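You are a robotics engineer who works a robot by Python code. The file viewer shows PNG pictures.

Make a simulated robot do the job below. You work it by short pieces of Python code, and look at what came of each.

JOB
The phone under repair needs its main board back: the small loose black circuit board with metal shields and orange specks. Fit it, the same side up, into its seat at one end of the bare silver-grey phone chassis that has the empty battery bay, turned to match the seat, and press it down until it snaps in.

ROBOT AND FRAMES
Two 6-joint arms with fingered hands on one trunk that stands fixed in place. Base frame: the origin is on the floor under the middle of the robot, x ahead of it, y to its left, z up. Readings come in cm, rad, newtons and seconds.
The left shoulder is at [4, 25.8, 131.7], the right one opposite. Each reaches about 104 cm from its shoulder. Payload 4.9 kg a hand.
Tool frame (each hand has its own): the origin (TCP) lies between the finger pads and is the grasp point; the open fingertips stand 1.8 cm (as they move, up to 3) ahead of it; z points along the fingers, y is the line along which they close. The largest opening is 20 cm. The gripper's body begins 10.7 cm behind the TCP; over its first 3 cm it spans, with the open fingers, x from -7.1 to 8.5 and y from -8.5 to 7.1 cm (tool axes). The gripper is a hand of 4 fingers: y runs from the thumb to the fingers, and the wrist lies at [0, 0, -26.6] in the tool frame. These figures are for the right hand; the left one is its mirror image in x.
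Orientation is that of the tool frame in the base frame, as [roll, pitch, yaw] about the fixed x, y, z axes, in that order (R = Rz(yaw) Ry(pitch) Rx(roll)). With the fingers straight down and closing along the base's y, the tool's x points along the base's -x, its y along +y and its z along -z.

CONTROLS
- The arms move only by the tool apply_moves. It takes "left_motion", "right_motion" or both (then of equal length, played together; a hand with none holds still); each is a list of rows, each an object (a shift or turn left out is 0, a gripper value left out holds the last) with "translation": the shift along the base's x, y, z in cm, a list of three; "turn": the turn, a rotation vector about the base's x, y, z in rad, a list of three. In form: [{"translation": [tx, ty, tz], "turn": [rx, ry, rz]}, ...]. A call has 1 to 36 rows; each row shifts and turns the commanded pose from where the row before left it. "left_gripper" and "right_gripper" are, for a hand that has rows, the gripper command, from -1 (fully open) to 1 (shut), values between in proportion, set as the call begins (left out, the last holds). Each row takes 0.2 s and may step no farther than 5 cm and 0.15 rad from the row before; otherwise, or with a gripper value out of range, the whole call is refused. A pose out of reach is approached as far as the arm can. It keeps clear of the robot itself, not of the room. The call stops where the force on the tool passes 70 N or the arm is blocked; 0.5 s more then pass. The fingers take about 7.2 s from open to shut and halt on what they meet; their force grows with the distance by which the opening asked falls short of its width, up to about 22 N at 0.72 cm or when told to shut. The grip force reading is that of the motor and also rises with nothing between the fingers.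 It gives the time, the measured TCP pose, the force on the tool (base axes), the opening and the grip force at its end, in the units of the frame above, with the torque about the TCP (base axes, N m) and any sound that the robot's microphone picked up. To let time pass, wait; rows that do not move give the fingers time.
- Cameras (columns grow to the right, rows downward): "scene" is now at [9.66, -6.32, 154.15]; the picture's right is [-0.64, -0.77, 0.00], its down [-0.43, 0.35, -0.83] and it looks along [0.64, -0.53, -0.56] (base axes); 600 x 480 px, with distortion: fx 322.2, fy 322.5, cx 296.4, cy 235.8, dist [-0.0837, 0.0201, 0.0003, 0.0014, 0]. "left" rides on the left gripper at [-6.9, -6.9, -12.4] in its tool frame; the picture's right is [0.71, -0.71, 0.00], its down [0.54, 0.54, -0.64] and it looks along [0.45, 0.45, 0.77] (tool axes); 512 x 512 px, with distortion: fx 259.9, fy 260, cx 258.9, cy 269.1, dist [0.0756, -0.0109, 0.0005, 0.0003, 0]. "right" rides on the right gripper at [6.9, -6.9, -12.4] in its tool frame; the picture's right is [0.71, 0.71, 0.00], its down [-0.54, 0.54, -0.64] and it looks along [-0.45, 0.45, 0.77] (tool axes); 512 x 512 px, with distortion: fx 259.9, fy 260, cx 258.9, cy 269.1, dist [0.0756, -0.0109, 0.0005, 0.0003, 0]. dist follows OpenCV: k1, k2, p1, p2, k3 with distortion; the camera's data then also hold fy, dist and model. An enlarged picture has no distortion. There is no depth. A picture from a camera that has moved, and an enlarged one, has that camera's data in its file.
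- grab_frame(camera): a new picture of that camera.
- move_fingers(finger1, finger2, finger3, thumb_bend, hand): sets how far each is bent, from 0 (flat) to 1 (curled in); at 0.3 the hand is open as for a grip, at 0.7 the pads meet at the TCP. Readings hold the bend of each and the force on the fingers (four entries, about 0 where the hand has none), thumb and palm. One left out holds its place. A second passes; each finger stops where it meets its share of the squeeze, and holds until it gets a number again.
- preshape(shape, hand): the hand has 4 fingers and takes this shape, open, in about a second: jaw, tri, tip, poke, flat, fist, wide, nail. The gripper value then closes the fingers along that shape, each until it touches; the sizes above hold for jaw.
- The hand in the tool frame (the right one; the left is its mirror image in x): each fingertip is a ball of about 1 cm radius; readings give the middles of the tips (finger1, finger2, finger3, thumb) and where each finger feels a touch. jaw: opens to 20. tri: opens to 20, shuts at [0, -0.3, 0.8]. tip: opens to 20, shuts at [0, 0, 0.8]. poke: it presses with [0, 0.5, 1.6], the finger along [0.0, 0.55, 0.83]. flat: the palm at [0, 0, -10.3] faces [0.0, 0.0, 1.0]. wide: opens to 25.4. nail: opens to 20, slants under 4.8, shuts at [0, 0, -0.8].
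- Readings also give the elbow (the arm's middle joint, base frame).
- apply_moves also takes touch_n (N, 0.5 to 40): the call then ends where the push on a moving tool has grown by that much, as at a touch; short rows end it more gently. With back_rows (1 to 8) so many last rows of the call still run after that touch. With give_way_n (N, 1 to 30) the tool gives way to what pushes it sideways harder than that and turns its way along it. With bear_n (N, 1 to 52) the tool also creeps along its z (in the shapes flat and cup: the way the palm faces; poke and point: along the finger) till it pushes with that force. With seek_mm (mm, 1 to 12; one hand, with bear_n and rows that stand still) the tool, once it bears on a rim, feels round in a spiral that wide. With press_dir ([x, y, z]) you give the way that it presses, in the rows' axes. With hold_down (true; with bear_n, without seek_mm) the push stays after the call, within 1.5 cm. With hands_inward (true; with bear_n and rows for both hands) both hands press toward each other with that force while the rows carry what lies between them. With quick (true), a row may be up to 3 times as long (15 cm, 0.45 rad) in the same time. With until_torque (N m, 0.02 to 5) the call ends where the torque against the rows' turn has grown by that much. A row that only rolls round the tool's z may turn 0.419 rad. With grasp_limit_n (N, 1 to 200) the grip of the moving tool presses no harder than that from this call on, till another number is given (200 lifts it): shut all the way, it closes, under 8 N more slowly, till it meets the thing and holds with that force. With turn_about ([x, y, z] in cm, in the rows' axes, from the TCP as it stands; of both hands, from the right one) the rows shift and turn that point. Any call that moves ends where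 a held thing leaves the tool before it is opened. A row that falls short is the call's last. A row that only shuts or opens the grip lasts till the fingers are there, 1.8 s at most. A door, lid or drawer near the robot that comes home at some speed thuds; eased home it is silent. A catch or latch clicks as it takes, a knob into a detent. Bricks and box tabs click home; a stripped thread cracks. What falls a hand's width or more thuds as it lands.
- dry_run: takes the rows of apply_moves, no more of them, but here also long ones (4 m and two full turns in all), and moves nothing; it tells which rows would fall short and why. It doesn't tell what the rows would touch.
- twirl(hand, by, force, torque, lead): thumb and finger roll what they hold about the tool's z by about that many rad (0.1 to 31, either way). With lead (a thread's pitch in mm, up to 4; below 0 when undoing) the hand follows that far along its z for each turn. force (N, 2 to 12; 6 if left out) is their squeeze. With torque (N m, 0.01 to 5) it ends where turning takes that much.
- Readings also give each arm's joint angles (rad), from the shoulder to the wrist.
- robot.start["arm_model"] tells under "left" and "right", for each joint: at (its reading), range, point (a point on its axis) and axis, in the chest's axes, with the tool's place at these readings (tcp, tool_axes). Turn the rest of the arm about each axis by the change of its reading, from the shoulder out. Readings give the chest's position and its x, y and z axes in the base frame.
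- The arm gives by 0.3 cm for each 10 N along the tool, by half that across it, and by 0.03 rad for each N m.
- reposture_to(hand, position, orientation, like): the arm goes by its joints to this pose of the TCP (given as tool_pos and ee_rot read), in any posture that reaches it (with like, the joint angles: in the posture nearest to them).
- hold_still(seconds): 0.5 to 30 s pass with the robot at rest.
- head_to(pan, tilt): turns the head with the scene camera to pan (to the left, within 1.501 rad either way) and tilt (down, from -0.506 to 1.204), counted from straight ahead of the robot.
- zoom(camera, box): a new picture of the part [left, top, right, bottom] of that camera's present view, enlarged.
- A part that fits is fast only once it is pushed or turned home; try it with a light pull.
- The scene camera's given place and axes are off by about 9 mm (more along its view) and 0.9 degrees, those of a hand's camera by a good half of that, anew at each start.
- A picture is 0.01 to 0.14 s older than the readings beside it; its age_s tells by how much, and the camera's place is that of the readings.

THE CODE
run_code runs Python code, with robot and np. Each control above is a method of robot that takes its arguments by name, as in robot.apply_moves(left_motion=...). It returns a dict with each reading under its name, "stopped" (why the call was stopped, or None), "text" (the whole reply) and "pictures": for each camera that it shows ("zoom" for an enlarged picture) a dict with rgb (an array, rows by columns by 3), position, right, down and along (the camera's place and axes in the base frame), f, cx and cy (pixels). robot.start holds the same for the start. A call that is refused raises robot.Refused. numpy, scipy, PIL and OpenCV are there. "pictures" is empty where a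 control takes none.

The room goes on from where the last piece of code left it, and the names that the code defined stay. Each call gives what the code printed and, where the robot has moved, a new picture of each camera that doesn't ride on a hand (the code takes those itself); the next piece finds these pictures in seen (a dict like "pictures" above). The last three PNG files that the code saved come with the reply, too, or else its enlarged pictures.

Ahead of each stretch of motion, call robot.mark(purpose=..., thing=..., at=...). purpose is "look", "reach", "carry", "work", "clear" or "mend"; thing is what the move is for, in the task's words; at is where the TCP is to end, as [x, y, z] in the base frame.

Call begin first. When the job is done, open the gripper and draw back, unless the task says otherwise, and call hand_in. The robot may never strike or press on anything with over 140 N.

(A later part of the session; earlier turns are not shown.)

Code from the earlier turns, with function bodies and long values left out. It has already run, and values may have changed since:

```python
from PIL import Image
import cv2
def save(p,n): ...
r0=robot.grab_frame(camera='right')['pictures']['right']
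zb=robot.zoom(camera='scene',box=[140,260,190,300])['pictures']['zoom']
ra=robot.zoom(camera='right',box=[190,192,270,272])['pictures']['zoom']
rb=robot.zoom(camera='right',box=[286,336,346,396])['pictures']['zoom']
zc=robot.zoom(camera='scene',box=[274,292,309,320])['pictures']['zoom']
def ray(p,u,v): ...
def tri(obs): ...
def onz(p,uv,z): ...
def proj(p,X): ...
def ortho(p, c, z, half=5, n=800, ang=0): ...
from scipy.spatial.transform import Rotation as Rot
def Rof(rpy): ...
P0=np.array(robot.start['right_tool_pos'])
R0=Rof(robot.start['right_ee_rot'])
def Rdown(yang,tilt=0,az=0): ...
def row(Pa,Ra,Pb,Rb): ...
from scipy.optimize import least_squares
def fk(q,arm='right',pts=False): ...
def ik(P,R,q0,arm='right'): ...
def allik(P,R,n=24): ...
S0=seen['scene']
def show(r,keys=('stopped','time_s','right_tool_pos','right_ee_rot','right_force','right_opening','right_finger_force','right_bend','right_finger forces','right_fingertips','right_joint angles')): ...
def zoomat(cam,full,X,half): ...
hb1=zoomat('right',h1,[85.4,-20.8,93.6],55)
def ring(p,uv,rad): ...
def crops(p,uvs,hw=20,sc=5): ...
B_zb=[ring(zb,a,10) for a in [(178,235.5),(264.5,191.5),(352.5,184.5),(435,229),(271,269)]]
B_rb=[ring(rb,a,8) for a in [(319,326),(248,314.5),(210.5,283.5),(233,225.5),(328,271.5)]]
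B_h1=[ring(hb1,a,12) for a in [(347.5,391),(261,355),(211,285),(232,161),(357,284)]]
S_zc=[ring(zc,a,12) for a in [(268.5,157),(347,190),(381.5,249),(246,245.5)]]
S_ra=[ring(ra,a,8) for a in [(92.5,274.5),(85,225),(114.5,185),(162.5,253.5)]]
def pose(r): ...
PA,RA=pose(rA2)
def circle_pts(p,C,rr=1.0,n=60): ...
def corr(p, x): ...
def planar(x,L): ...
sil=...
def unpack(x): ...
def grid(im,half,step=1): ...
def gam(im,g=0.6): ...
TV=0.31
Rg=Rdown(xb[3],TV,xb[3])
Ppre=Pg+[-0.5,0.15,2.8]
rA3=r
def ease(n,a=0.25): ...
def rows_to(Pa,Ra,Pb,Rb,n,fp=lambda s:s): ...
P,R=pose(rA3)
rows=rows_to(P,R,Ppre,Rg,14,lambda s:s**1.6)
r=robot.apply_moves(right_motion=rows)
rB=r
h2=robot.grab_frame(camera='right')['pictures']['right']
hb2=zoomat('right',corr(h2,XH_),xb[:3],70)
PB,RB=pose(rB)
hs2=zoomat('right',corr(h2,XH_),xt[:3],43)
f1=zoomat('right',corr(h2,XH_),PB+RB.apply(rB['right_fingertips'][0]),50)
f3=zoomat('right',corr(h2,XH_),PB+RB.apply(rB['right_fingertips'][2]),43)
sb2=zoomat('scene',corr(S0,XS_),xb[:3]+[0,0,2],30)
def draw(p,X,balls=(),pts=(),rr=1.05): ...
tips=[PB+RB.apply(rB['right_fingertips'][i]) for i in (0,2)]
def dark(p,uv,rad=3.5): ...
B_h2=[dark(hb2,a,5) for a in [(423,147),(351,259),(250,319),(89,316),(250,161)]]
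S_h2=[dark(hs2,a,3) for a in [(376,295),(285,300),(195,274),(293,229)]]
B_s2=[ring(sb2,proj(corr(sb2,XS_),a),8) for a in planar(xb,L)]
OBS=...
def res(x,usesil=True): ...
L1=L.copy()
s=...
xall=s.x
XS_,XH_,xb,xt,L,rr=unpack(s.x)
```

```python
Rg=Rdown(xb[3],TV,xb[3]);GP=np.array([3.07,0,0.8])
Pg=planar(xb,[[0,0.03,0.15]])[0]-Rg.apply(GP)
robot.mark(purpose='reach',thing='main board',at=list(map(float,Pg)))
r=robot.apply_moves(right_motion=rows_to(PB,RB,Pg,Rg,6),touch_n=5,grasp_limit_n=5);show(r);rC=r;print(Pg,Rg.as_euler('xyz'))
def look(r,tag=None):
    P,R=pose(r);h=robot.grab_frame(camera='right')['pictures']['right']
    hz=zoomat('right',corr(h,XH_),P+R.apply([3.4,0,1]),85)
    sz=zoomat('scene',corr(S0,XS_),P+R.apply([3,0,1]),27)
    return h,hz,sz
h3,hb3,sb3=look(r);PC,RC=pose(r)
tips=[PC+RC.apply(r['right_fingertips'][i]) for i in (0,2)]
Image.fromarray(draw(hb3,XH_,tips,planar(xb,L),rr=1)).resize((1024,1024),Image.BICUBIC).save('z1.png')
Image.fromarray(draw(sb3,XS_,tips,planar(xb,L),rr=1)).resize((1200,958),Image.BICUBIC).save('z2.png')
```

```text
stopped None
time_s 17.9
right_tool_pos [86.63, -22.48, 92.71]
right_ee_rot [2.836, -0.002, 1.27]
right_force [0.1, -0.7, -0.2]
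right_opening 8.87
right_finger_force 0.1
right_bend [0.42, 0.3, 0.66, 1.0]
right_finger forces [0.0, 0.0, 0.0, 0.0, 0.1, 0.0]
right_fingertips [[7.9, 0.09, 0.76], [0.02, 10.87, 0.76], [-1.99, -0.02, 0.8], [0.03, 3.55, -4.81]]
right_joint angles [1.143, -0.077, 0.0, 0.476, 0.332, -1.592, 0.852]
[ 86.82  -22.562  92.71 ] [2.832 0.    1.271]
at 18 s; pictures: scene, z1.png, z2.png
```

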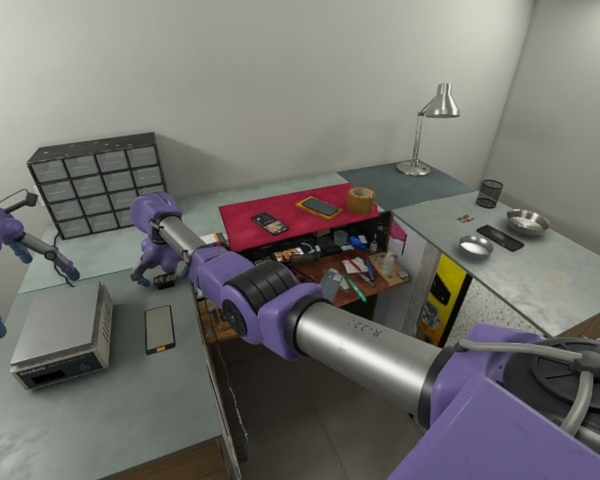

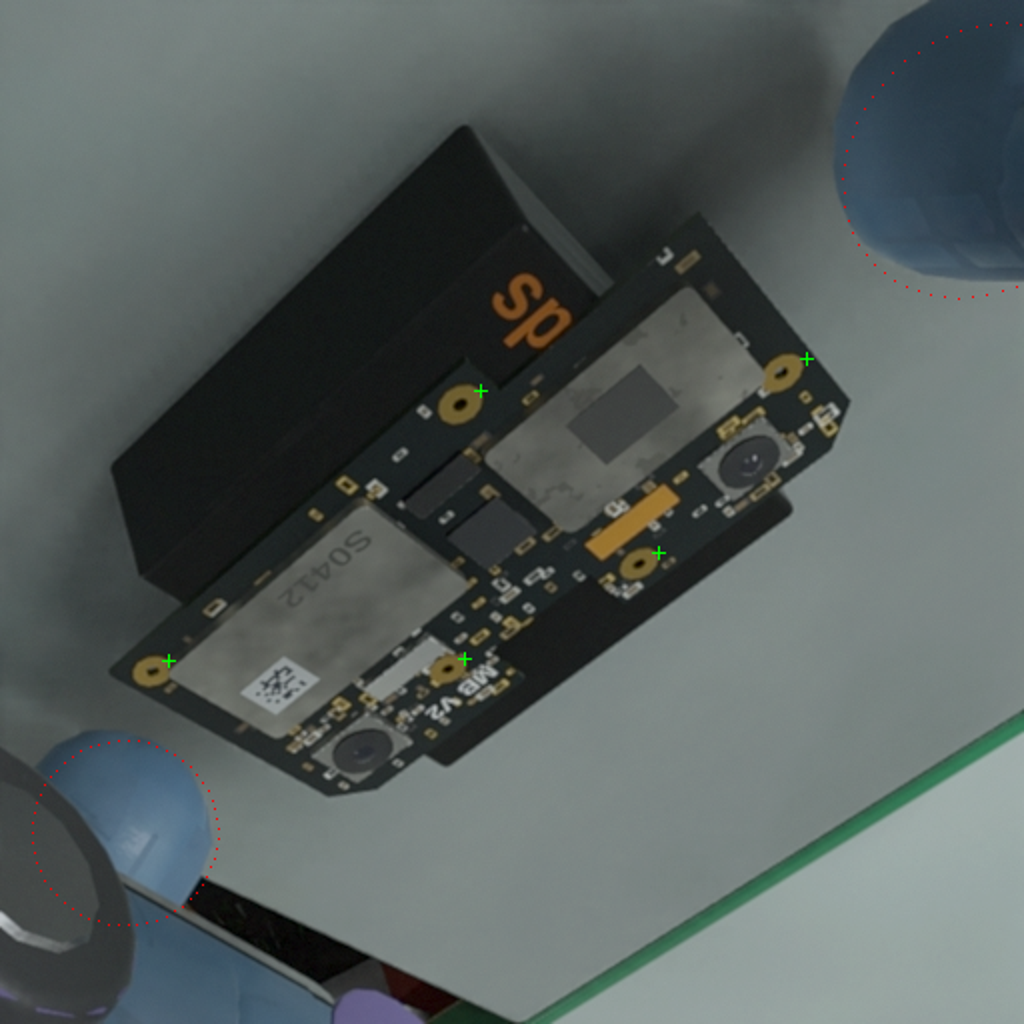

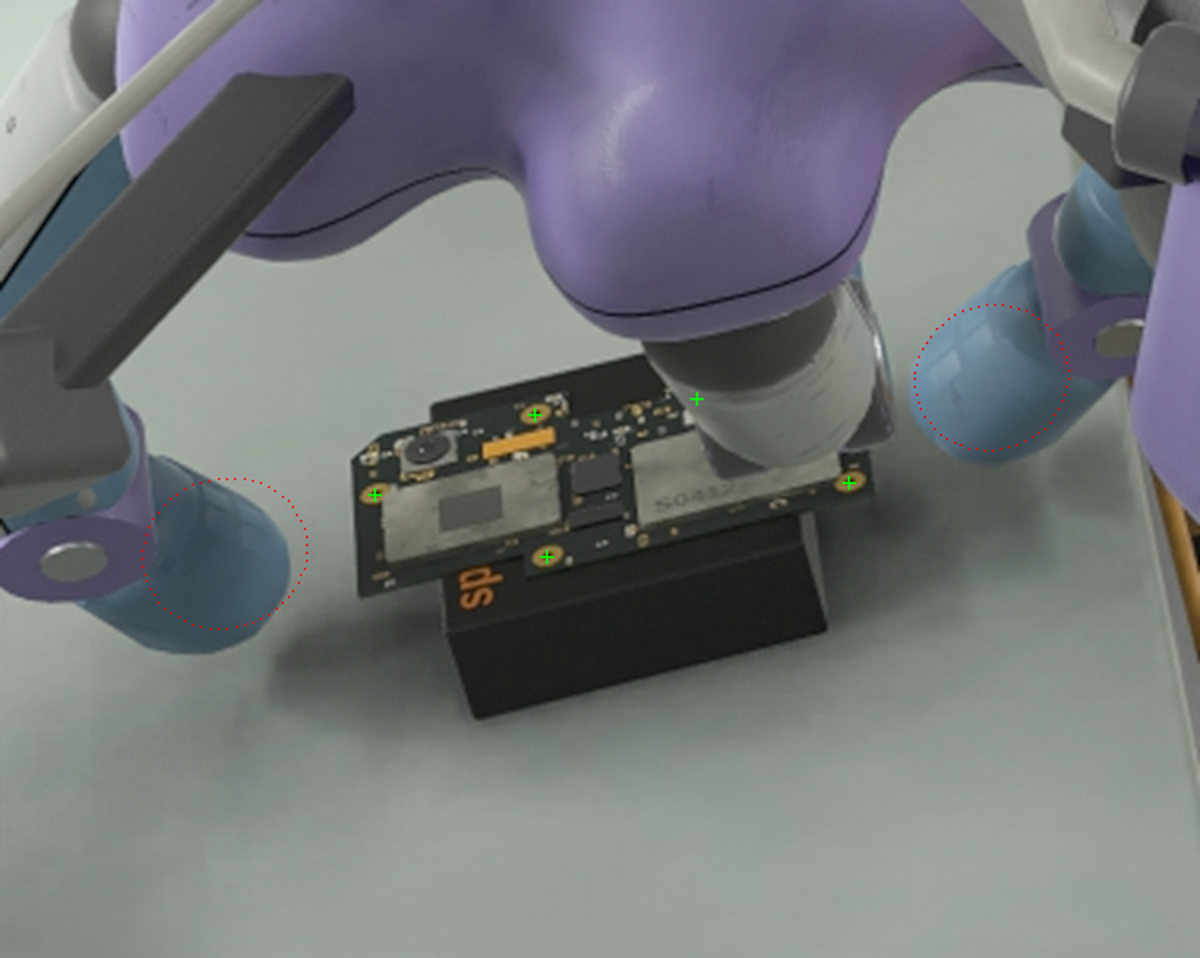

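```python
def camM(p):
    M=np.array([p['right'],p['down'],p['along']]).T;U,_,Vt=np.linalg.svd(M);return U@Vt
h4=robot.grab_frame(camera='right')['pictures']['right']
for nm,p,(P,R) in [('r0',r0,(P0,R0)),('hb1',hb1,(PA,RA)),('h2',h2,(PB,RB)),('hb2',hb2,(PB,RB)),('f1',f1,(PB,RB)),('hs2',hs2,(PB,RB)),('h3',h3,(PC,RC)),('hb3',hb3,(PC,RC)),('h4',h4,(PC,RC))]:
    print(nm,p['position'],R.inv().apply(p['position']-P),(R.inv()*Rot.from_matrix(camM(p))).as_rotvec().round(4),p['age_s'])
```

```text
r0 [ 36.24 -55.27 125.87] [  7.083  -6.926 -12.409] [-0.664 -0.273  0.752] 0.026
hb1 [ 71.69 -24.29 114.53] [  6.833  -6.874 -12.374] [-0.662 -0.273  0.753] 0.015
h2 [ 78.47 -12.55 105.35] [  7.077  -7.07  -12.557] [-0.662 -0.273  0.753] 0.014
hb2 [ 78.47 -12.55 105.35] [  7.077  -7.07  -12.557] [-0.662 -0.273  0.753] 0.014
f1 [ 78.47 -12.55 105.35] [  7.077  -7.07  -12.557] [-0.662 -0.273  0.753] 0.014
hs2 [ 78.47 -12.55 105.35] [  7.077  -7.07  -12.557] [-0.662 -0.273  0.753] 0.014
h3 [ 78.71 -12.84 102.42] [  6.88   -7.021 -12.382] [-0.662 -0.275  0.753] 0.03
hb3 [ 78.71 -12.84 102.42] [  6.88   -7.021 -12.382] [-0.662 -0.275  0.753] 0.03
h4 [ 78.71 -12.84 102.42] [  6.88   -7.021 -12.382] [-0.662 -0.275  0.753] 0.03
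at 18 s; pictures: none, as the robot has not moved
```

```python
MC=Rot.from_rotvec([-0.6625,-0.2735,0.753]).as_matrix()
def intool(p):
    q=dict(p);q['position']=np.array([6.9,-6.9,-12.4]);q['right'],q['down'],q['along']=MC.T;return corr(q,XH_)
def L3(L): 
    L=np.atleast_2d(np.array(L,float));return L if L.shape[1]==3 else np.c_[L,np.zeros(len(L))]
def app(x,X): return Rot.from_rotvec(x[3:6]).apply(L3(X))+x[:3]
def inv(x,X): return Rot.from_rotvec(x[3:6]).inv().apply(np.array(X)-x[:3])
def to_tool(xw,P,R):
    return np.r_[R.inv().apply(xw[:3]-P),(R.inv()*Rot.from_euler('z',xw[3]-np.pi/2)).as_rotvec()]
def pnp(obs,x0,up=None,sg=0.5):
    def f(x):
        o=[(proj(q,app(x,X)[0])-u)/sg for q,X,u in obs]
        if up is not None: o.append((Rot.from_rotvec(x[3:]).apply([0,0,1])-up)/0.003)
        return np.concatenate(o)
    s=least_squares(f,x0);return s.x,s.fun,np.sqrt(np.diag(np.linalg.inv(s.jac.T@s.jac)))
B_h3=[ring(hb3,np.array(a)/2,14) for a in [(783,372),(638,563),(447,668),(151,671),(460,404)]]
for i in (1,2,4): B_h3[i]=dark(hb3,B_h3[i],5)
q3=intool(hb3)
xB,fe,sd=pnp([(q3,a,u) for a,u in zip(L,B_h3)],to_tool(xb,PC,RC),RC.inv().apply([0,0,1]));print(xB,fe.round(1),sd)
print('tips in board frame',inv(xB,[rC['right_fingertips'][i] for i in (0,2)]))
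# sphere fits to the tips' outlines in the board frame
def ray_b_hand(p,u):
    o,d=ray(intool(p),*u);o2=inv(xB,o);return o2,inv(xB,o+d)-o2
xbw=np.r_[xb[:3],0,0,xb[3]-np.pi/2]
def ray_b_scene(p,u):
    o,d=ray(corr(p,XS_),*u);o2=inv(xbw,o);return o2,inv(xbw,o+d)-o2
F1=[ray_b_hand(f1,np.array(u)/1.5-.17) for u in [(255,280),(250,345),(258,395),(275,432),(310,465),(365,490)]]+[ray_b_scene(sb3,np.array(u)/2-.25) for u in [(250,500),(275,523),(288,555),(289,583),(280,610),(262,628)]]
F3=[ray_b_hand(f3,(np.array(u)-[768,0])/1.5-.17) for u in [(1120,225),(1170,226),(1220,245),(1260,280),(1282,328),(1293,385)]]+[ray_b_scene(sb3,np.array(u)/2-.25) for u in [(930,330),(913,362),(909,390),(915,420),(940,450)]]
for F,c in ((F1,[-5,0,0]),(F3,[5,0,0])):
    s=least_squares(lambda x:[np.linalg.norm(np.cross(x[:3]-o,d))-x[3] for o,d in F],np.r_[c,1.]);print(s.x,s.fun.round(2),'tool',app(xB,s.x[:3]))
Image.fromarray(crops(hb3,B_h3)).save('z1.png')
```

```text
[2.858 0.239 1.012 0.001 3.103 0.478] [ 0.2  0.2  0.1 -0.3 -0.3  0.2  0.2  0.  -0.2 -0.2  0.   0.   0. ] [0.007 0.013 0.025 0.004 0.003 0.004]
tips in board frame [[-5.042 -0.215  0.206]
 [ 4.848 -0.313  0.114]]
[-5.23  -0.08  -0.01   1.109] [ 0.   -0.01  0.    0.01  0.   -0.    0.01 -0.01 -0.02  0.    0.02 -0.01] tool [[8.088 0.153 1.007]]
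[ 5.069 -0.173  0.004  1.142] [-0.01 -0.    0.    0.01 -0.02  0.01  0.01 -0.01 -0.01  0.01  0.01] tool [[-2.211  0.081  0.946]]
at 18 s; pictures: z1.png
```

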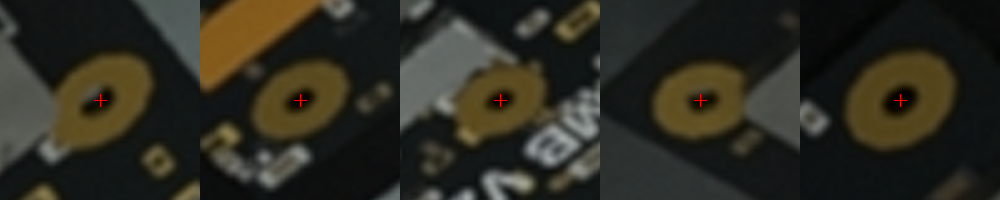

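```python
d=planar(xb,[[0,0.22,0.13]])[0]-xb[:3]
robot.mark(purpose='reach',thing='main board',at=list(map(float,PC+d)))
r=robot.apply_moves(right_motion=[{'translation':list(map(float,d))}]);print(r['right_tool_pos'])
def measure_board(hz,x0,up=None,rad=14):
    q=intool(hz);U=[]
    for i,a in enumerate(L):
        u=ring(hz,proj(q,app(x0,a)[0]),rad)
        if i in (1,2): u=ring(hz,u,rad*0.8)
        U.append(u)
    x,fe,sd=pnp([(q,a,u) for a,u in zip(L,U)],x0,up)
    return x,U,fe
BOX=None
def bz():
    u,v=proj(intool(h3),[3.2,0,1]);return robot.zoom(camera='right',box=[int(u-85),int(v-85),int(u+85),int(v+85)])['pictures']['zoom']
x0=xB.copy();x0[:3]-=RC.inv().apply(d)
hb4=bz();xB4,U,fe=measure_board(hb4,x0,RC.inv().apply([0,0,1]));print(xB4,fe.round(1))
T1,T3=np.array([8.088,0.153,1.007]),np.array([-2.211,0.081,0.946])
t=inv(xB4,[T1,T3]);print(t)
g1=-t[0,0]-1.11-3.26;g3=t[1,0]-1.14-3.26;print(g1,g3)
if np.abs(fe).max()<4 and -0.05<t[:,2].mean()<0.25 and abs(t[:,1].mean())<0.3:
    b1,b3=0.42+(g1+0.15)/25,0.66+(g3+0.15)/25
    r=robot.move_fingers(finger1=float(b1),finger3=float(b3),hand='right');print(b1,b3);print(r['text']);rD=r
    h5,_,sb5=look(r);hb5=bz();xB5,U,fe=measure_board(hb5,xB4);print(xB5,fe.round(1))
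    Image.fromarray(gam(hb5['rgb'],.75)).resize((1024,1024),Image.BICUBIC).save('z1.png');save(sb5,'z2.png')
```

```text
[86.89, -22.49, 92.88]
[ 2.839 -0.054  1.174 -0.     3.102  0.477] [ 0.1  0.1  0.1  0.1 -0.2 -0.5  0.   0.2 -0.1  0.   0.2 -0.1 -0. ]
[[-5.248  0.144  0.235]
 [ 5.051  0.063  0.246]]
0.8781864941796496 0.6509237172697624
0.46112745976718594 0.6920369486907906
time_s: 19.8
left_tool_pos: [78.83, 10.3, 112.33]
left_ee_rot: [-3.138, 0.003, 2.884]
left_force: [-0.6, -0.6, -0.2]
left_mean force: [-0.05, 0.23, 0.05]
left_wrist_torque: [0.06, 0.01, 0.0]
left_opening: 20.0
left_finger_force: 0.0
left_shape: jaw
left_bend: [0.3, 0.3, 0.3, 0.3]
left_finger forces: [0.0, 0.0, 0.1, 0.0, 0.0, 0.0]
left_fingertips: [[-11.01, -0.06, 0.77], [-0.01, 11.0, 0.8], [10.97, 0.01, 0.8], [-0.01, -11.04, 0.78]]
left_joint angles: [1.428, -0.208, 0.0, 0.457, 2.197, 2.41, -2.548]
left_elbow: [40.56, 18.13, 129.74]
right_tool_pos: [86.89, -22.47, 92.86]
right_ee_rot: [2.834, -0.002, 1.271]
right_force: [-0.1, -0.2, 0.6]
right_mean force: [-0.19, -0.04, 0.1]
right_wrist_torque: [-0.02, 0.0, 0.03]
right_opening: 8.1
right_finger_force: 0.1
right_shape: fingers
right_bend: [0.46, 0.3, 0.68, 0.99]
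right_finger forces: [0.1, 0.0, 0.0, 0.1, 0.0, 0.1]
right_fingertips: [[7.01, 0.07, 0.81], [0.02, 10.87, 0.76], [-1.36, -0.01, 0.87], [-0.02, 3.47, -4.75]]
right_joint angles: [1.162, -0.075, 0.0, 0.447, 0.326, -1.578, 0.846]
right_elbow: [39.46, -23.06, 120.08]
chest position: [0.06, -0.03, 131.73]
chest axes: [[1.0, 0.0, 0.0], [0.0, 1.0, 0.0], [0.0, 0.0, 1.0]]
head pan, tilt: [-0.689, 0.592]
[ 2.731 -0.05   1.154 -0.     3.101  0.477] [ 0.1  0.   0.1  0.2 -0.3 -0.3  0.2  0.2 -0.1 -0.2]
at 20 s; pictures: scene, z1.png, z2.png
```

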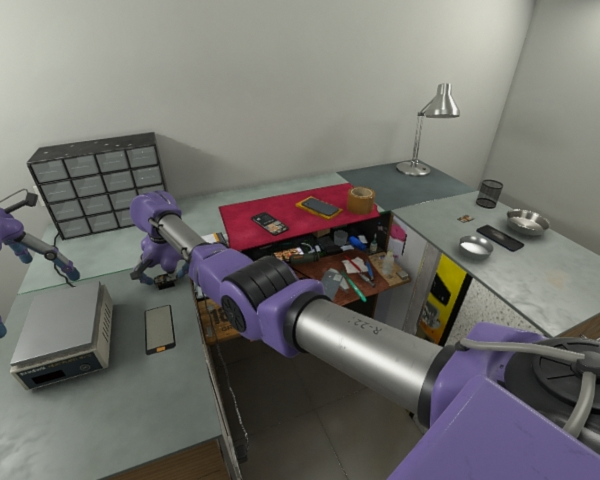

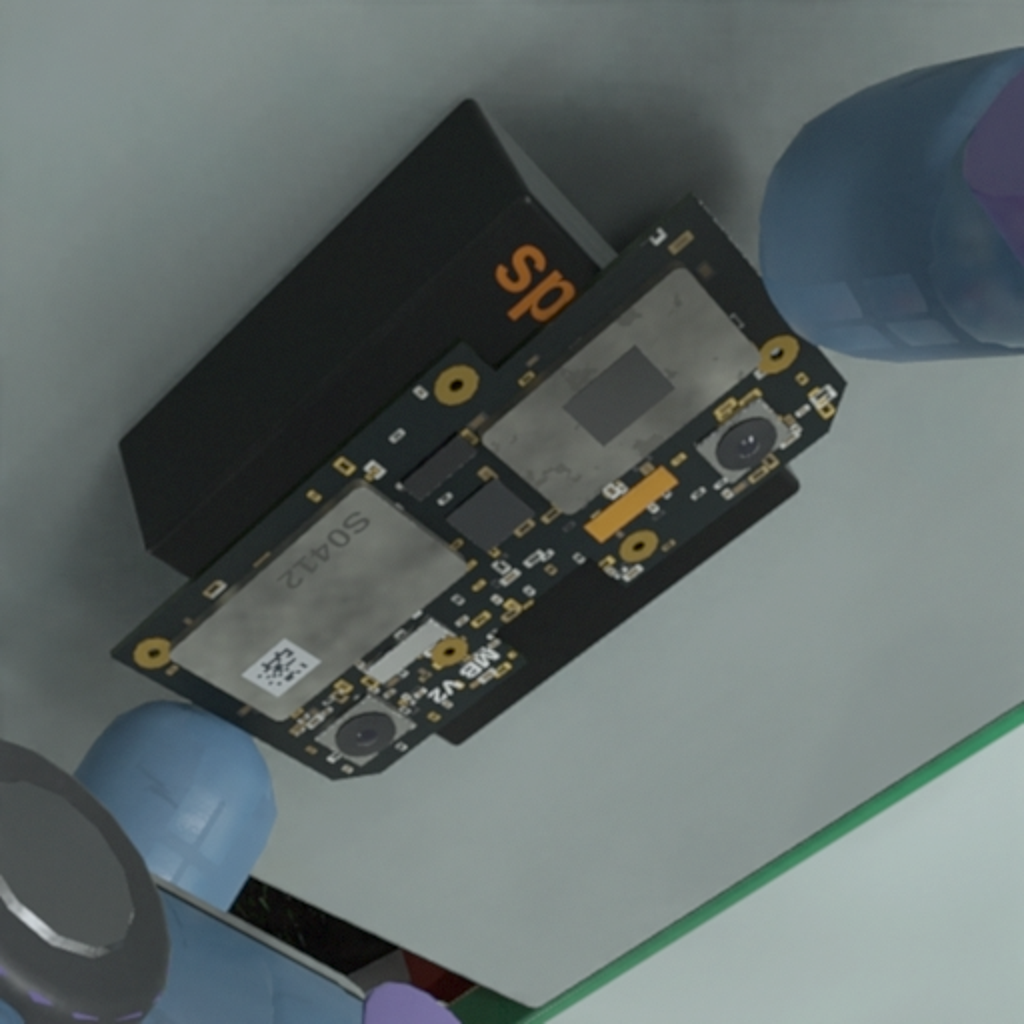

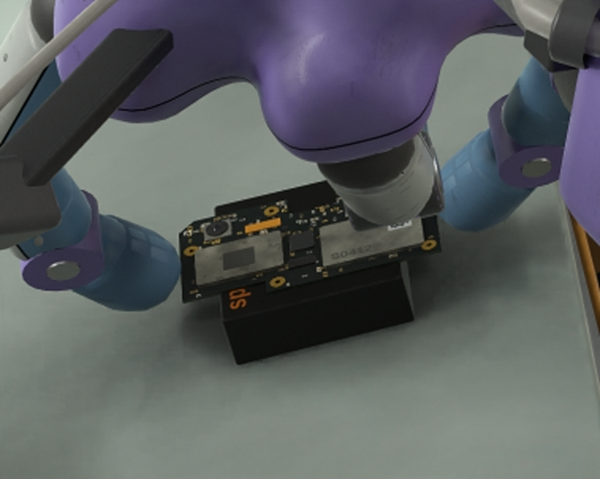

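```python
r=robot.move_fingers(finger1=0.472,finger3=0.702,hand='right');show(r);rD=r
print([l for l in r['text'].split('\n') if not l.startswith(('left_','right_','chest','head','time'))],[k for k in r if k not in rC])
h5,_,sb5=look(r);hb5=bz();xB5,U,fe=measure_board(hb5,xB5);print(xB5,fe.round(1))
Image.fromarray(gam(hb5['rgb'],.75)).resize((1024,1024),Image.BICUBIC).save('z1.png');save(sb5,'z2.png')
```

```text
stopped None
time_s 21.0
right_tool_pos [86.9, -22.48, 92.9]
right_ee_rot [2.834, -0.004, 1.271]
right_force [0.5, -0.5, 1.5]
right_opening 8.05
right_finger_force 2.0
right_bend [0.46, 0.3, 0.68, 0.98]
right_finger forces [1.8, 0.0, 2.0, 0.0, 0.1, 0.0]
right_fingertips [[6.91, 0.0, 0.77], [0.02, 10.87, 0.76], [-1.17, 0.0, 0.99], [0.03, 3.45, -4.87]]
right_joint angles [1.162, -0.075, 0.0, 0.449, 0.328, -1.58, 0.846]
[] ['left_mean force', 'right_mean force', 'right_touch']
[ 2.745 -0.007  1.318  0.     3.099  0.47 ] [ 1.6 -2.1 -1.8  1.8 -0.8  0.2  1.5 -0.8 -0.6  1. ]
at 21 s; pictures: scene, z1.png, z2.png
```

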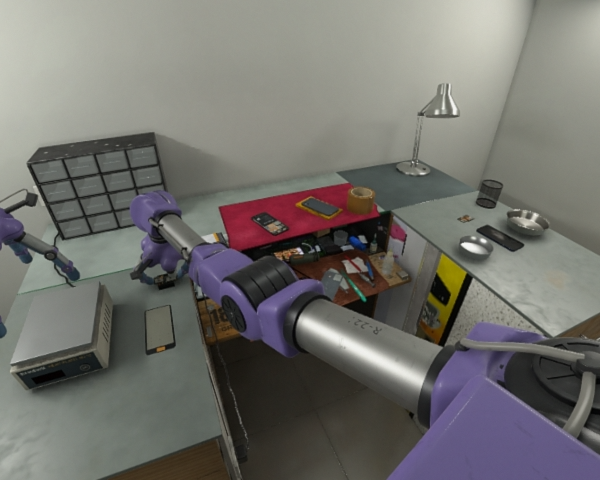

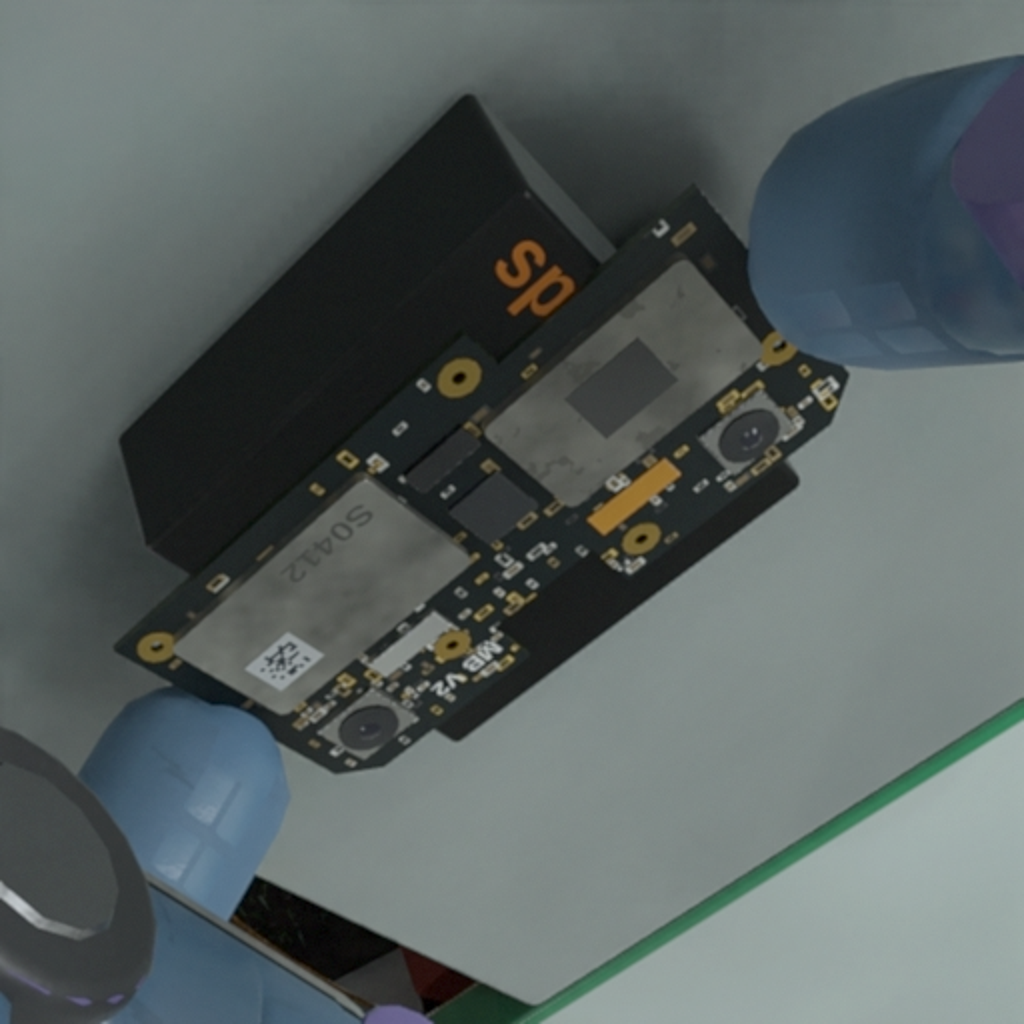

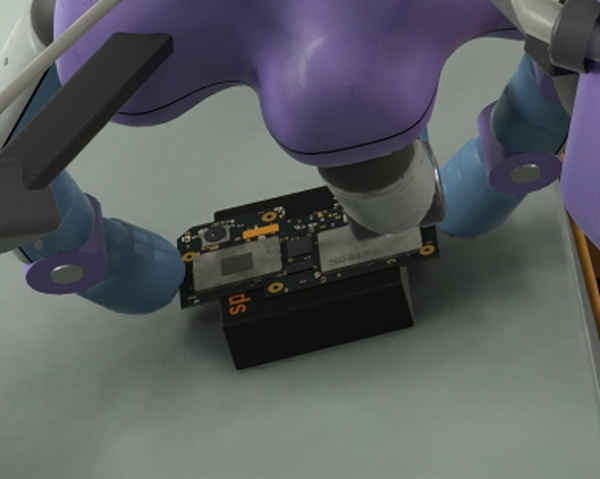

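```python
print(rD['right_touch'],rD['right_mean force'])
def measure_board(hz,x0,up=None,rad=14,use=(1,2,3,4)):
    q=intool(hz);U=[]
    for i in use:
        u=ring(hz,proj(q,app(x0,L[i])[0]),rad)
        if i in (1,2): u=ring(hz,u,rad*0.8)
        U.append(u)
    x,fe,sd=pnp([(q,L[i],u) for i,u in zip(use,U)],x0,up)
    return x,U,fe
xB5,U,fe=measure_board(hb5,xB4,RC.inv().apply([0,0,1]));print(xB5,fe.round(1))
print(inv(xB5,[rD['right_fingertips'][i] for i in (0,2)]))
```

```text
[[6.21, -0.12, 1.13], None, [-0.4, -0.14, 1.08], None] [-0.04, 0.1, 0.52]
[ 2.783 -0.058  1.214  0.005  3.103  0.479] [ 0.3  0.4 -0.1 -0.3  0.1 -0.1 -0.3 -0.   0.2  0.2  0.1]
[[-4.126 -0.067  0.452]
 [ 3.953 -0.023  0.22 ]]
at 21 s; pictures: none, as the robot has not moved
```

```python
PD,RD=pose(rD)
robot.mark(purpose='carry',thing='main board',at=list(map(float,PD+[0,0,0.8])))
r=robot.apply_moves(right_motion=[{'translation':[0,0,z]} for z in (0.2,0.3,0.3)]);show(r);rE=r;print(r.get('right_touch'))
h6,_,sb6=look(r);hb6=bz()
Image.fromarray(gam(hb6['rgb'],.75)).resize((1024,1024),Image.BICUBIC).save('z1.png');save(sb6,'z2.png')
xB6,U,fe=measure_board(hb6,xB5);print(xB6,fe.round(1),'normal',pose(r)[1].apply(Rot.from_rotvec(xB6[3:]).apply([0,0,1])))
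```

```text
stopped stopped in row 3 (right hand): the held thing left the tool; the commanded pose is now the measured one
time_s 22.0
right_tool_pos [86.92, -22.58, 93.6]
right_ee_rot [2.834, -0.002, 1.271]
right_force [0.3, 0.9, 0.0]
right_opening 7.95
right_finger_force 0.0
right_bend [0.47, 0.3, 0.7, 1.0]
right_finger forces [0.1, 0.1, 0.0, 0.1, 0.1, 0.0]
right_fingertips [[6.65, 0.01, 0.76], [0.02, 10.87, 0.76], [-0.89, 0.03, 0.75], [0.04, 3.53, -4.75]]
right_joint angles [1.162, -0.075, 0.0, 0.466, 0.337, -1.602, 0.853]
None
[ 3.107 -0.381  0.817 -0.057  2.92   0.726] [ -7.1  21.   11.8 -25.5  -4.6  10.9   0.4  -6.5] normal [0.208 0.058 0.976]
at 22 s; pictures: scene, z1.png, z2.png
```

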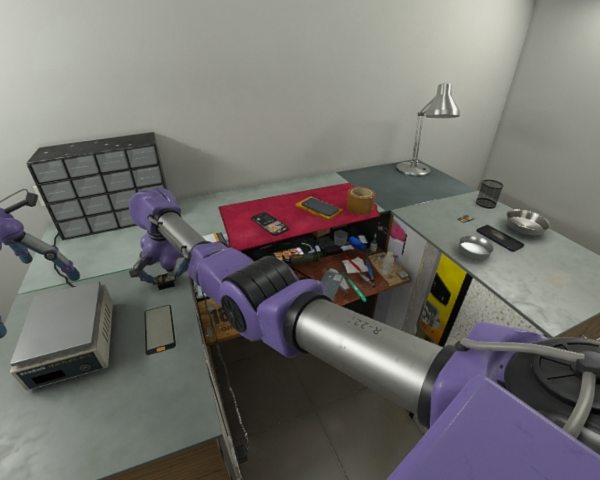

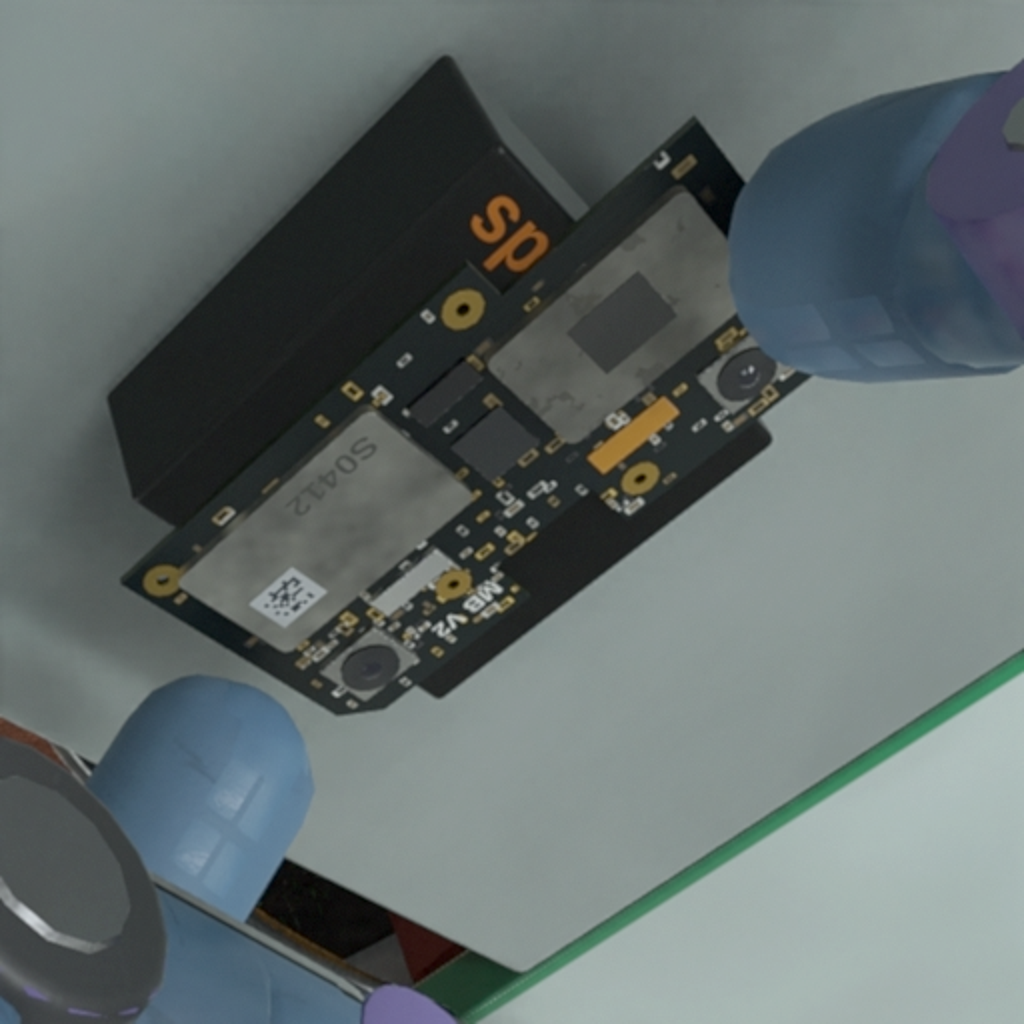

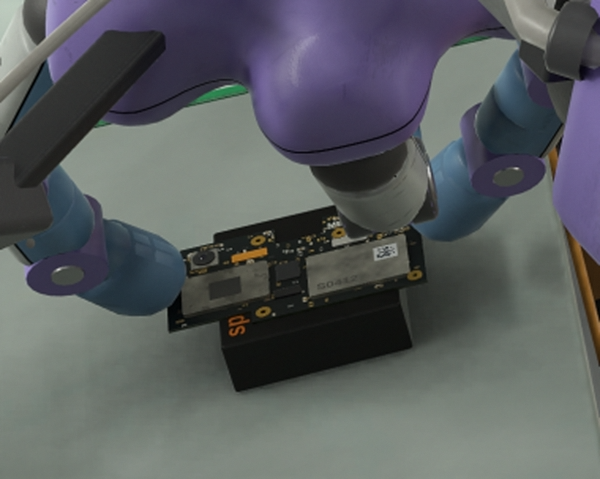

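```python
PE,RE=pose(rE)
q=intool(hb6);U=[ring(hb6,np.array(a)/2,13) for a in [(640,478),(452,584),(162,581),(462,310)]]
xB6,fe,sd=pnp([(q,L[i],u) for i,u in zip((1,2,3,4),U)],xB5);print(xB6,fe.round(1),'normal',RE.apply(Rot.from_rotvec(xB6[3:]).apply([0,0,1])))
xB6,fe,sd=pnp([(q,L[i],u) for i,u in zip((1,2,3,4),U)],xB5,RE.inv().apply([0,0,1]));print(xB6,fe.round(1))
print(inv(xB6,[rE['right_fingertips'][i] for i in (0,2)]))
vv=RE.apply(Rot.from_rotvec(xB6[3:]).apply([0,1,0]));print('azimuth',np.arctan2(vv[1],vv[0]),PE+RE.apply(xB6[:3]))
```

```text
[ 3.071 -0.268  1.857 -0.008  3.1    0.473] [ 0.   0.3 -0.  -0.4  0.   0.2 -0.  -0.1] normal [-0.004  0.004  1.   ]
[ 3.075 -0.275  1.841 -0.008  3.102  0.479] [ 0.1  0.1 -0.2 -0.7 -0.2  0.3  0.2  0.3  0.1 -0.3 -0.1]
[[-3.572 -0.075  1.126]
 [ 3.968 -0.017  1.123]]
azimuth -0.30535147798290974 [ 88.112 -19.726  91.768]
at 22 s; pictures: none, as the robot has not moved
```

```python
t=inv(xB6,[2.6,0,0.77]);d=RE.apply(Rot.from_rotvec(xB6[3:]).apply(np.array([0,0.0,0.13])-t));print(d)
robot.mark(purpose='mend',thing='main board',at=list(map(float,PE+d)))
r=robot.move_fingers(finger1=0.445,finger3=0.654,hand='right');print(r['right_fingertips'])
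r=robot.apply_moves(right_motion=[{'translation':list(map(float,d*k))} for k in (0.3,0.4,0.3)]);show(r);rF=r
PF,RF=pose(r);h7,_,sb7=look(r);hb7=bz()
x0=xB6.copy();x0[:3]-=RE.inv().apply(d)
xB7,U,fe=measure_board(hb7,x0,RF.inv().apply([0,0,1]));print(xB7,fe.round(1));print(inv(xB7,[r['right_fingertips'][i] for i in (0,2)]))
Image.fromarray(gam(hb7['rgb'],.75)).resize((1024,1024),Image.BICUBIC).save('z1.png');save(sb7,'z2.png')
```

```text
[ 0.201  0.437 -0.973]
[[7.42, -0.05, 0.73], [0.02, 10.87, 0.76], [-1.39, 0.08, 0.68], [0.0, 3.47, -4.7]]
stopped None
time_s 24.4
right_tool_pos [87.12, -22.24, 92.61]
right_ee_rot [2.833, -0.003, 1.272]
right_force [1.0, -0.5, 0.4]
right_opening 8.49
right_finger_force 0.0
right_bend [0.44, 0.3, 0.67, 0.98]
right_finger forces [0.0, 0.0, 0.0, 0.0, 0.0, 0.1]
right_fingertips [[7.42, -0.05, 0.73], [0.02, 10.87, 0.76], [-1.8, -0.02, 0.7], [-0.05, 3.38, -4.85]]
right_joint angles [1.187, -0.079, 0.0, 0.394, 0.311, -1.543, 0.84]
[ 2.683 -0.028  0.886 -0.009  3.101  0.481] [ 0.1  0.  -0.3 -0.5 -0.   0.4  0.2  0.1 -0.  -0.3 -0.1]
[[-4.736 -0.098  0.156]
 [ 4.484 -0.02   0.167]]
at 24 s; pictures: scene, z1.png, z2.png
```

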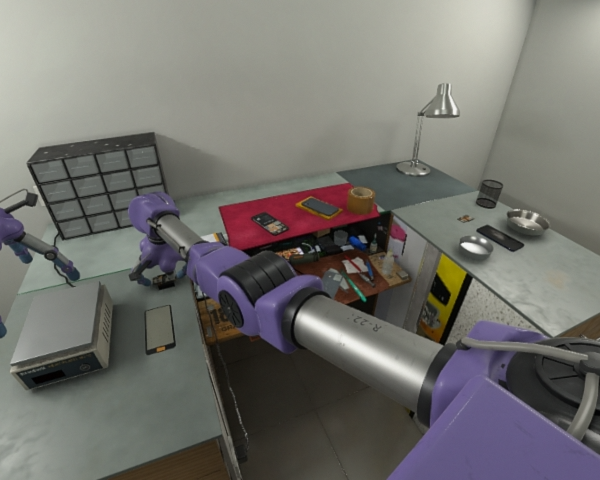

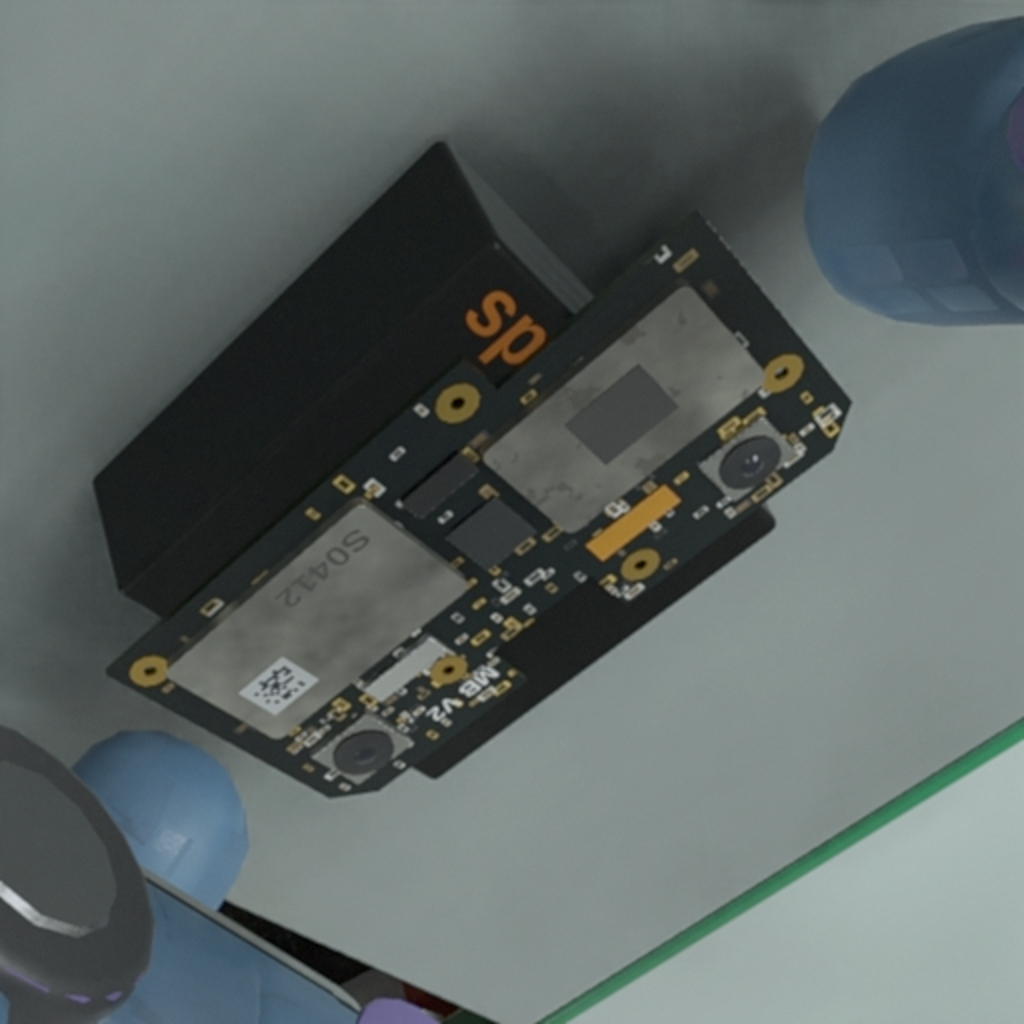

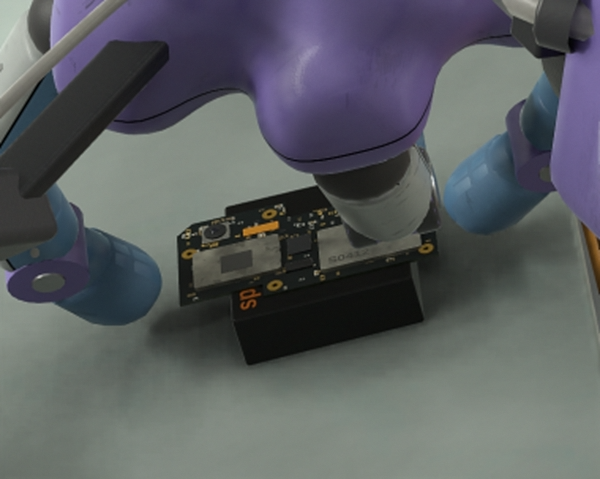

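```python
r=robot.move_fingers(finger1=0.487,finger3=0.702,hand='right');show(r);rG=r;print(r.get('right_touch'),r['right_mean force'])
h8,_,sb8=look(r);hb8=bz()
xB8,U,fe=measure_board(hb8,xB7);print(xB8,fe.round(1));print(inv(xB8,[r['right_fingertips'][i] for i in (0,2)]))
Image.fromarray(gam(hb8['rgb'],.75)).resize((1024,1024),Image.BICUBIC).save('z1.png')
```

```text
stopped None
time_s 25.7
right_tool_pos [87.13, -22.24, 92.62]
right_ee_rot [2.834, -0.002, 1.269]
right_force [0.0, 0.8, 0.3]
right_opening 7.88
right_finger_force 1.9
right_bend [0.47, 0.3, 0.67, 0.98]
right_finger forces [1.6, 0.1, 1.4, 0.1, 0.0, 0.0]
right_fingertips [[6.58, 0.01, 0.82], [0.02, 10.87, 0.76], [-1.69, 0.08, 0.87], [0.0, 3.4, -4.79]]
right_joint angles [1.187, -0.079, 0.0, 0.394, 0.311, -1.543, 0.841]
[[5.82, 0.0, 0.82], None, [-0.77, -0.01, 0.85], None] [-0.1, 0.05, -0.09]
[ 2.412 -0.014  0.898 -0.002  3.105  0.477] [ 0.2  0.3 -0.2 -0.3  0.1  0.2 -0.1 -0.1]
[[-4.168 -0.007  0.081]
 [ 4.101  0.086  0.056]]
at 26 s; pictures: scene, z1.png
```

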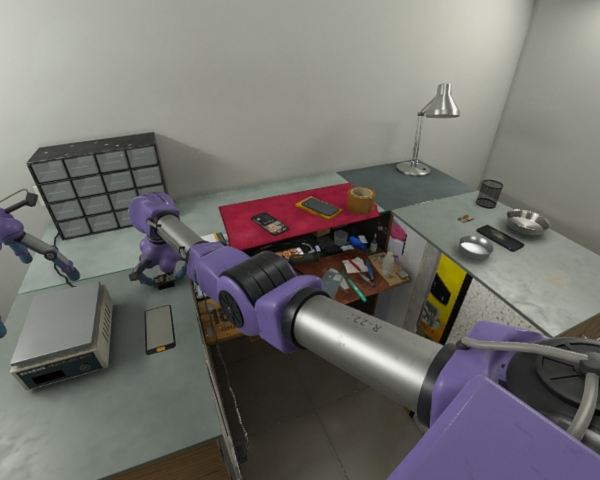

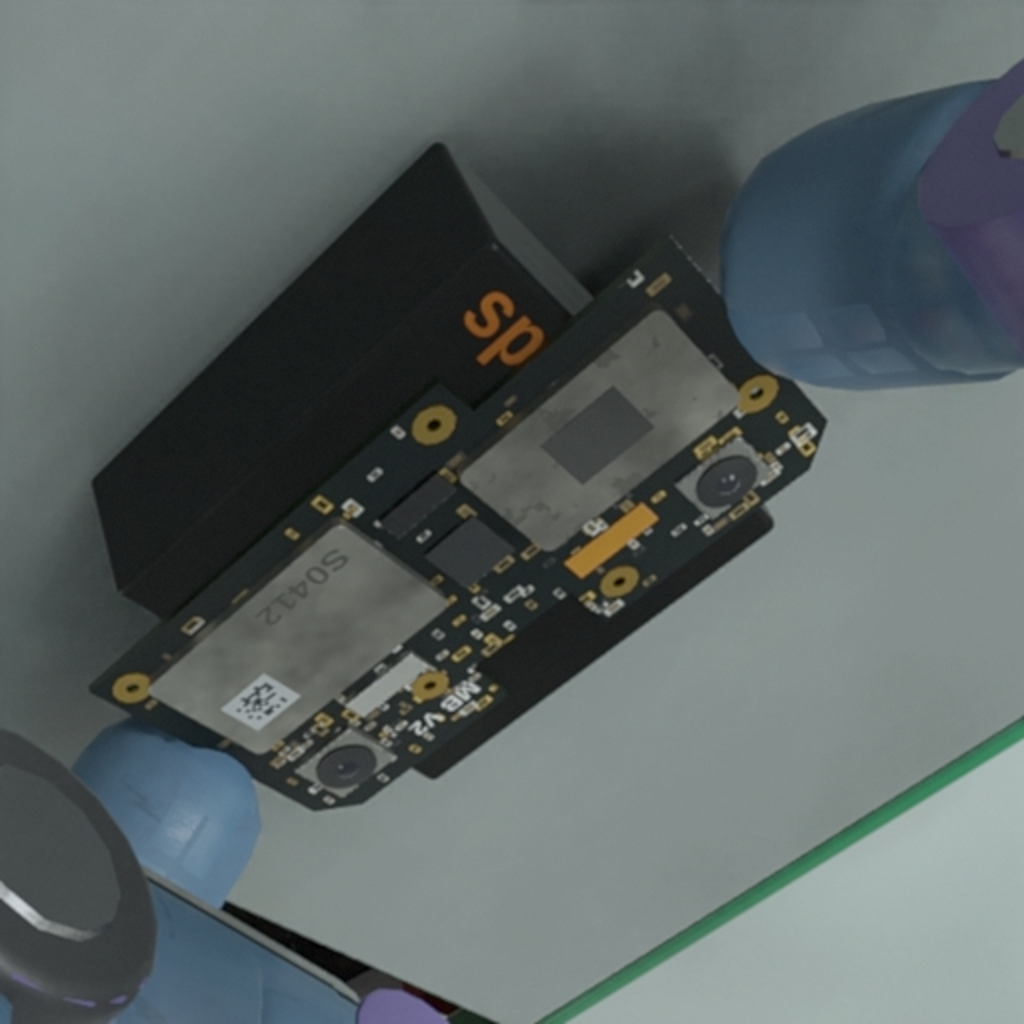

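```python
PG,RG=pose(rG)
robot.mark(purpose='carry',thing='main board',at=list(map(float,PG+[0,0,1])))
r=robot.apply_moves(right_motion=[{'translation':[0,0,z]} for z in (0,0.1,0.3,0.3,0.3)]);show(r);rH=r;print(r.get('right_touch'))
h9,_,sb9=look(r);hb9=bz()
Image.fromarray(gam(hb9['rgb'],.75)).resize((1024,1024),Image.BICUBIC).save('z1.png');save(sb9,'z2.png')
xB9,U,fe=measure_board(hb9,xB8);print(xB9,fe.round(1),'normal',pose(r)[1].apply(Rot.from_rotvec(xB9[3:]).apply([0,0,1])))
```

```text
stopped None
time_s 27.2
right_tool_pos [87.11, -22.09, 93.51]
right_ee_rot [2.838, -0.005, 1.269]
right_force [0.7, 0.9, -0.6]
right_opening 7.88
right_finger_force 1.7
right_bend [0.48, 0.3, 0.66, 1.0]
right_finger forces [1.6, 0.1, 1.5, 0.0, 0.1, 0.1]
right_fingertips [[6.51, -0.03, 0.95], [0.02, 10.87, 0.76], [-1.65, 0.04, 0.94], [0.0, 3.49, -4.83]]
right_joint angles [1.183, -0.08, 0.0, 0.424, 0.325, -1.578, 0.852]
[[5.64, 0.02, 0.89], None, [-0.93, 0.01, 0.97], None]
[ 2.342 -0.023  1.006  0.     3.133  0.458] [ 0.1  0.2 -0.2 -0.2  0.1  0.1 -0.  -0.1] normal [-0.021 -0.024  0.999]
at 27 s; pictures: scene, z1.png, z2.png
```

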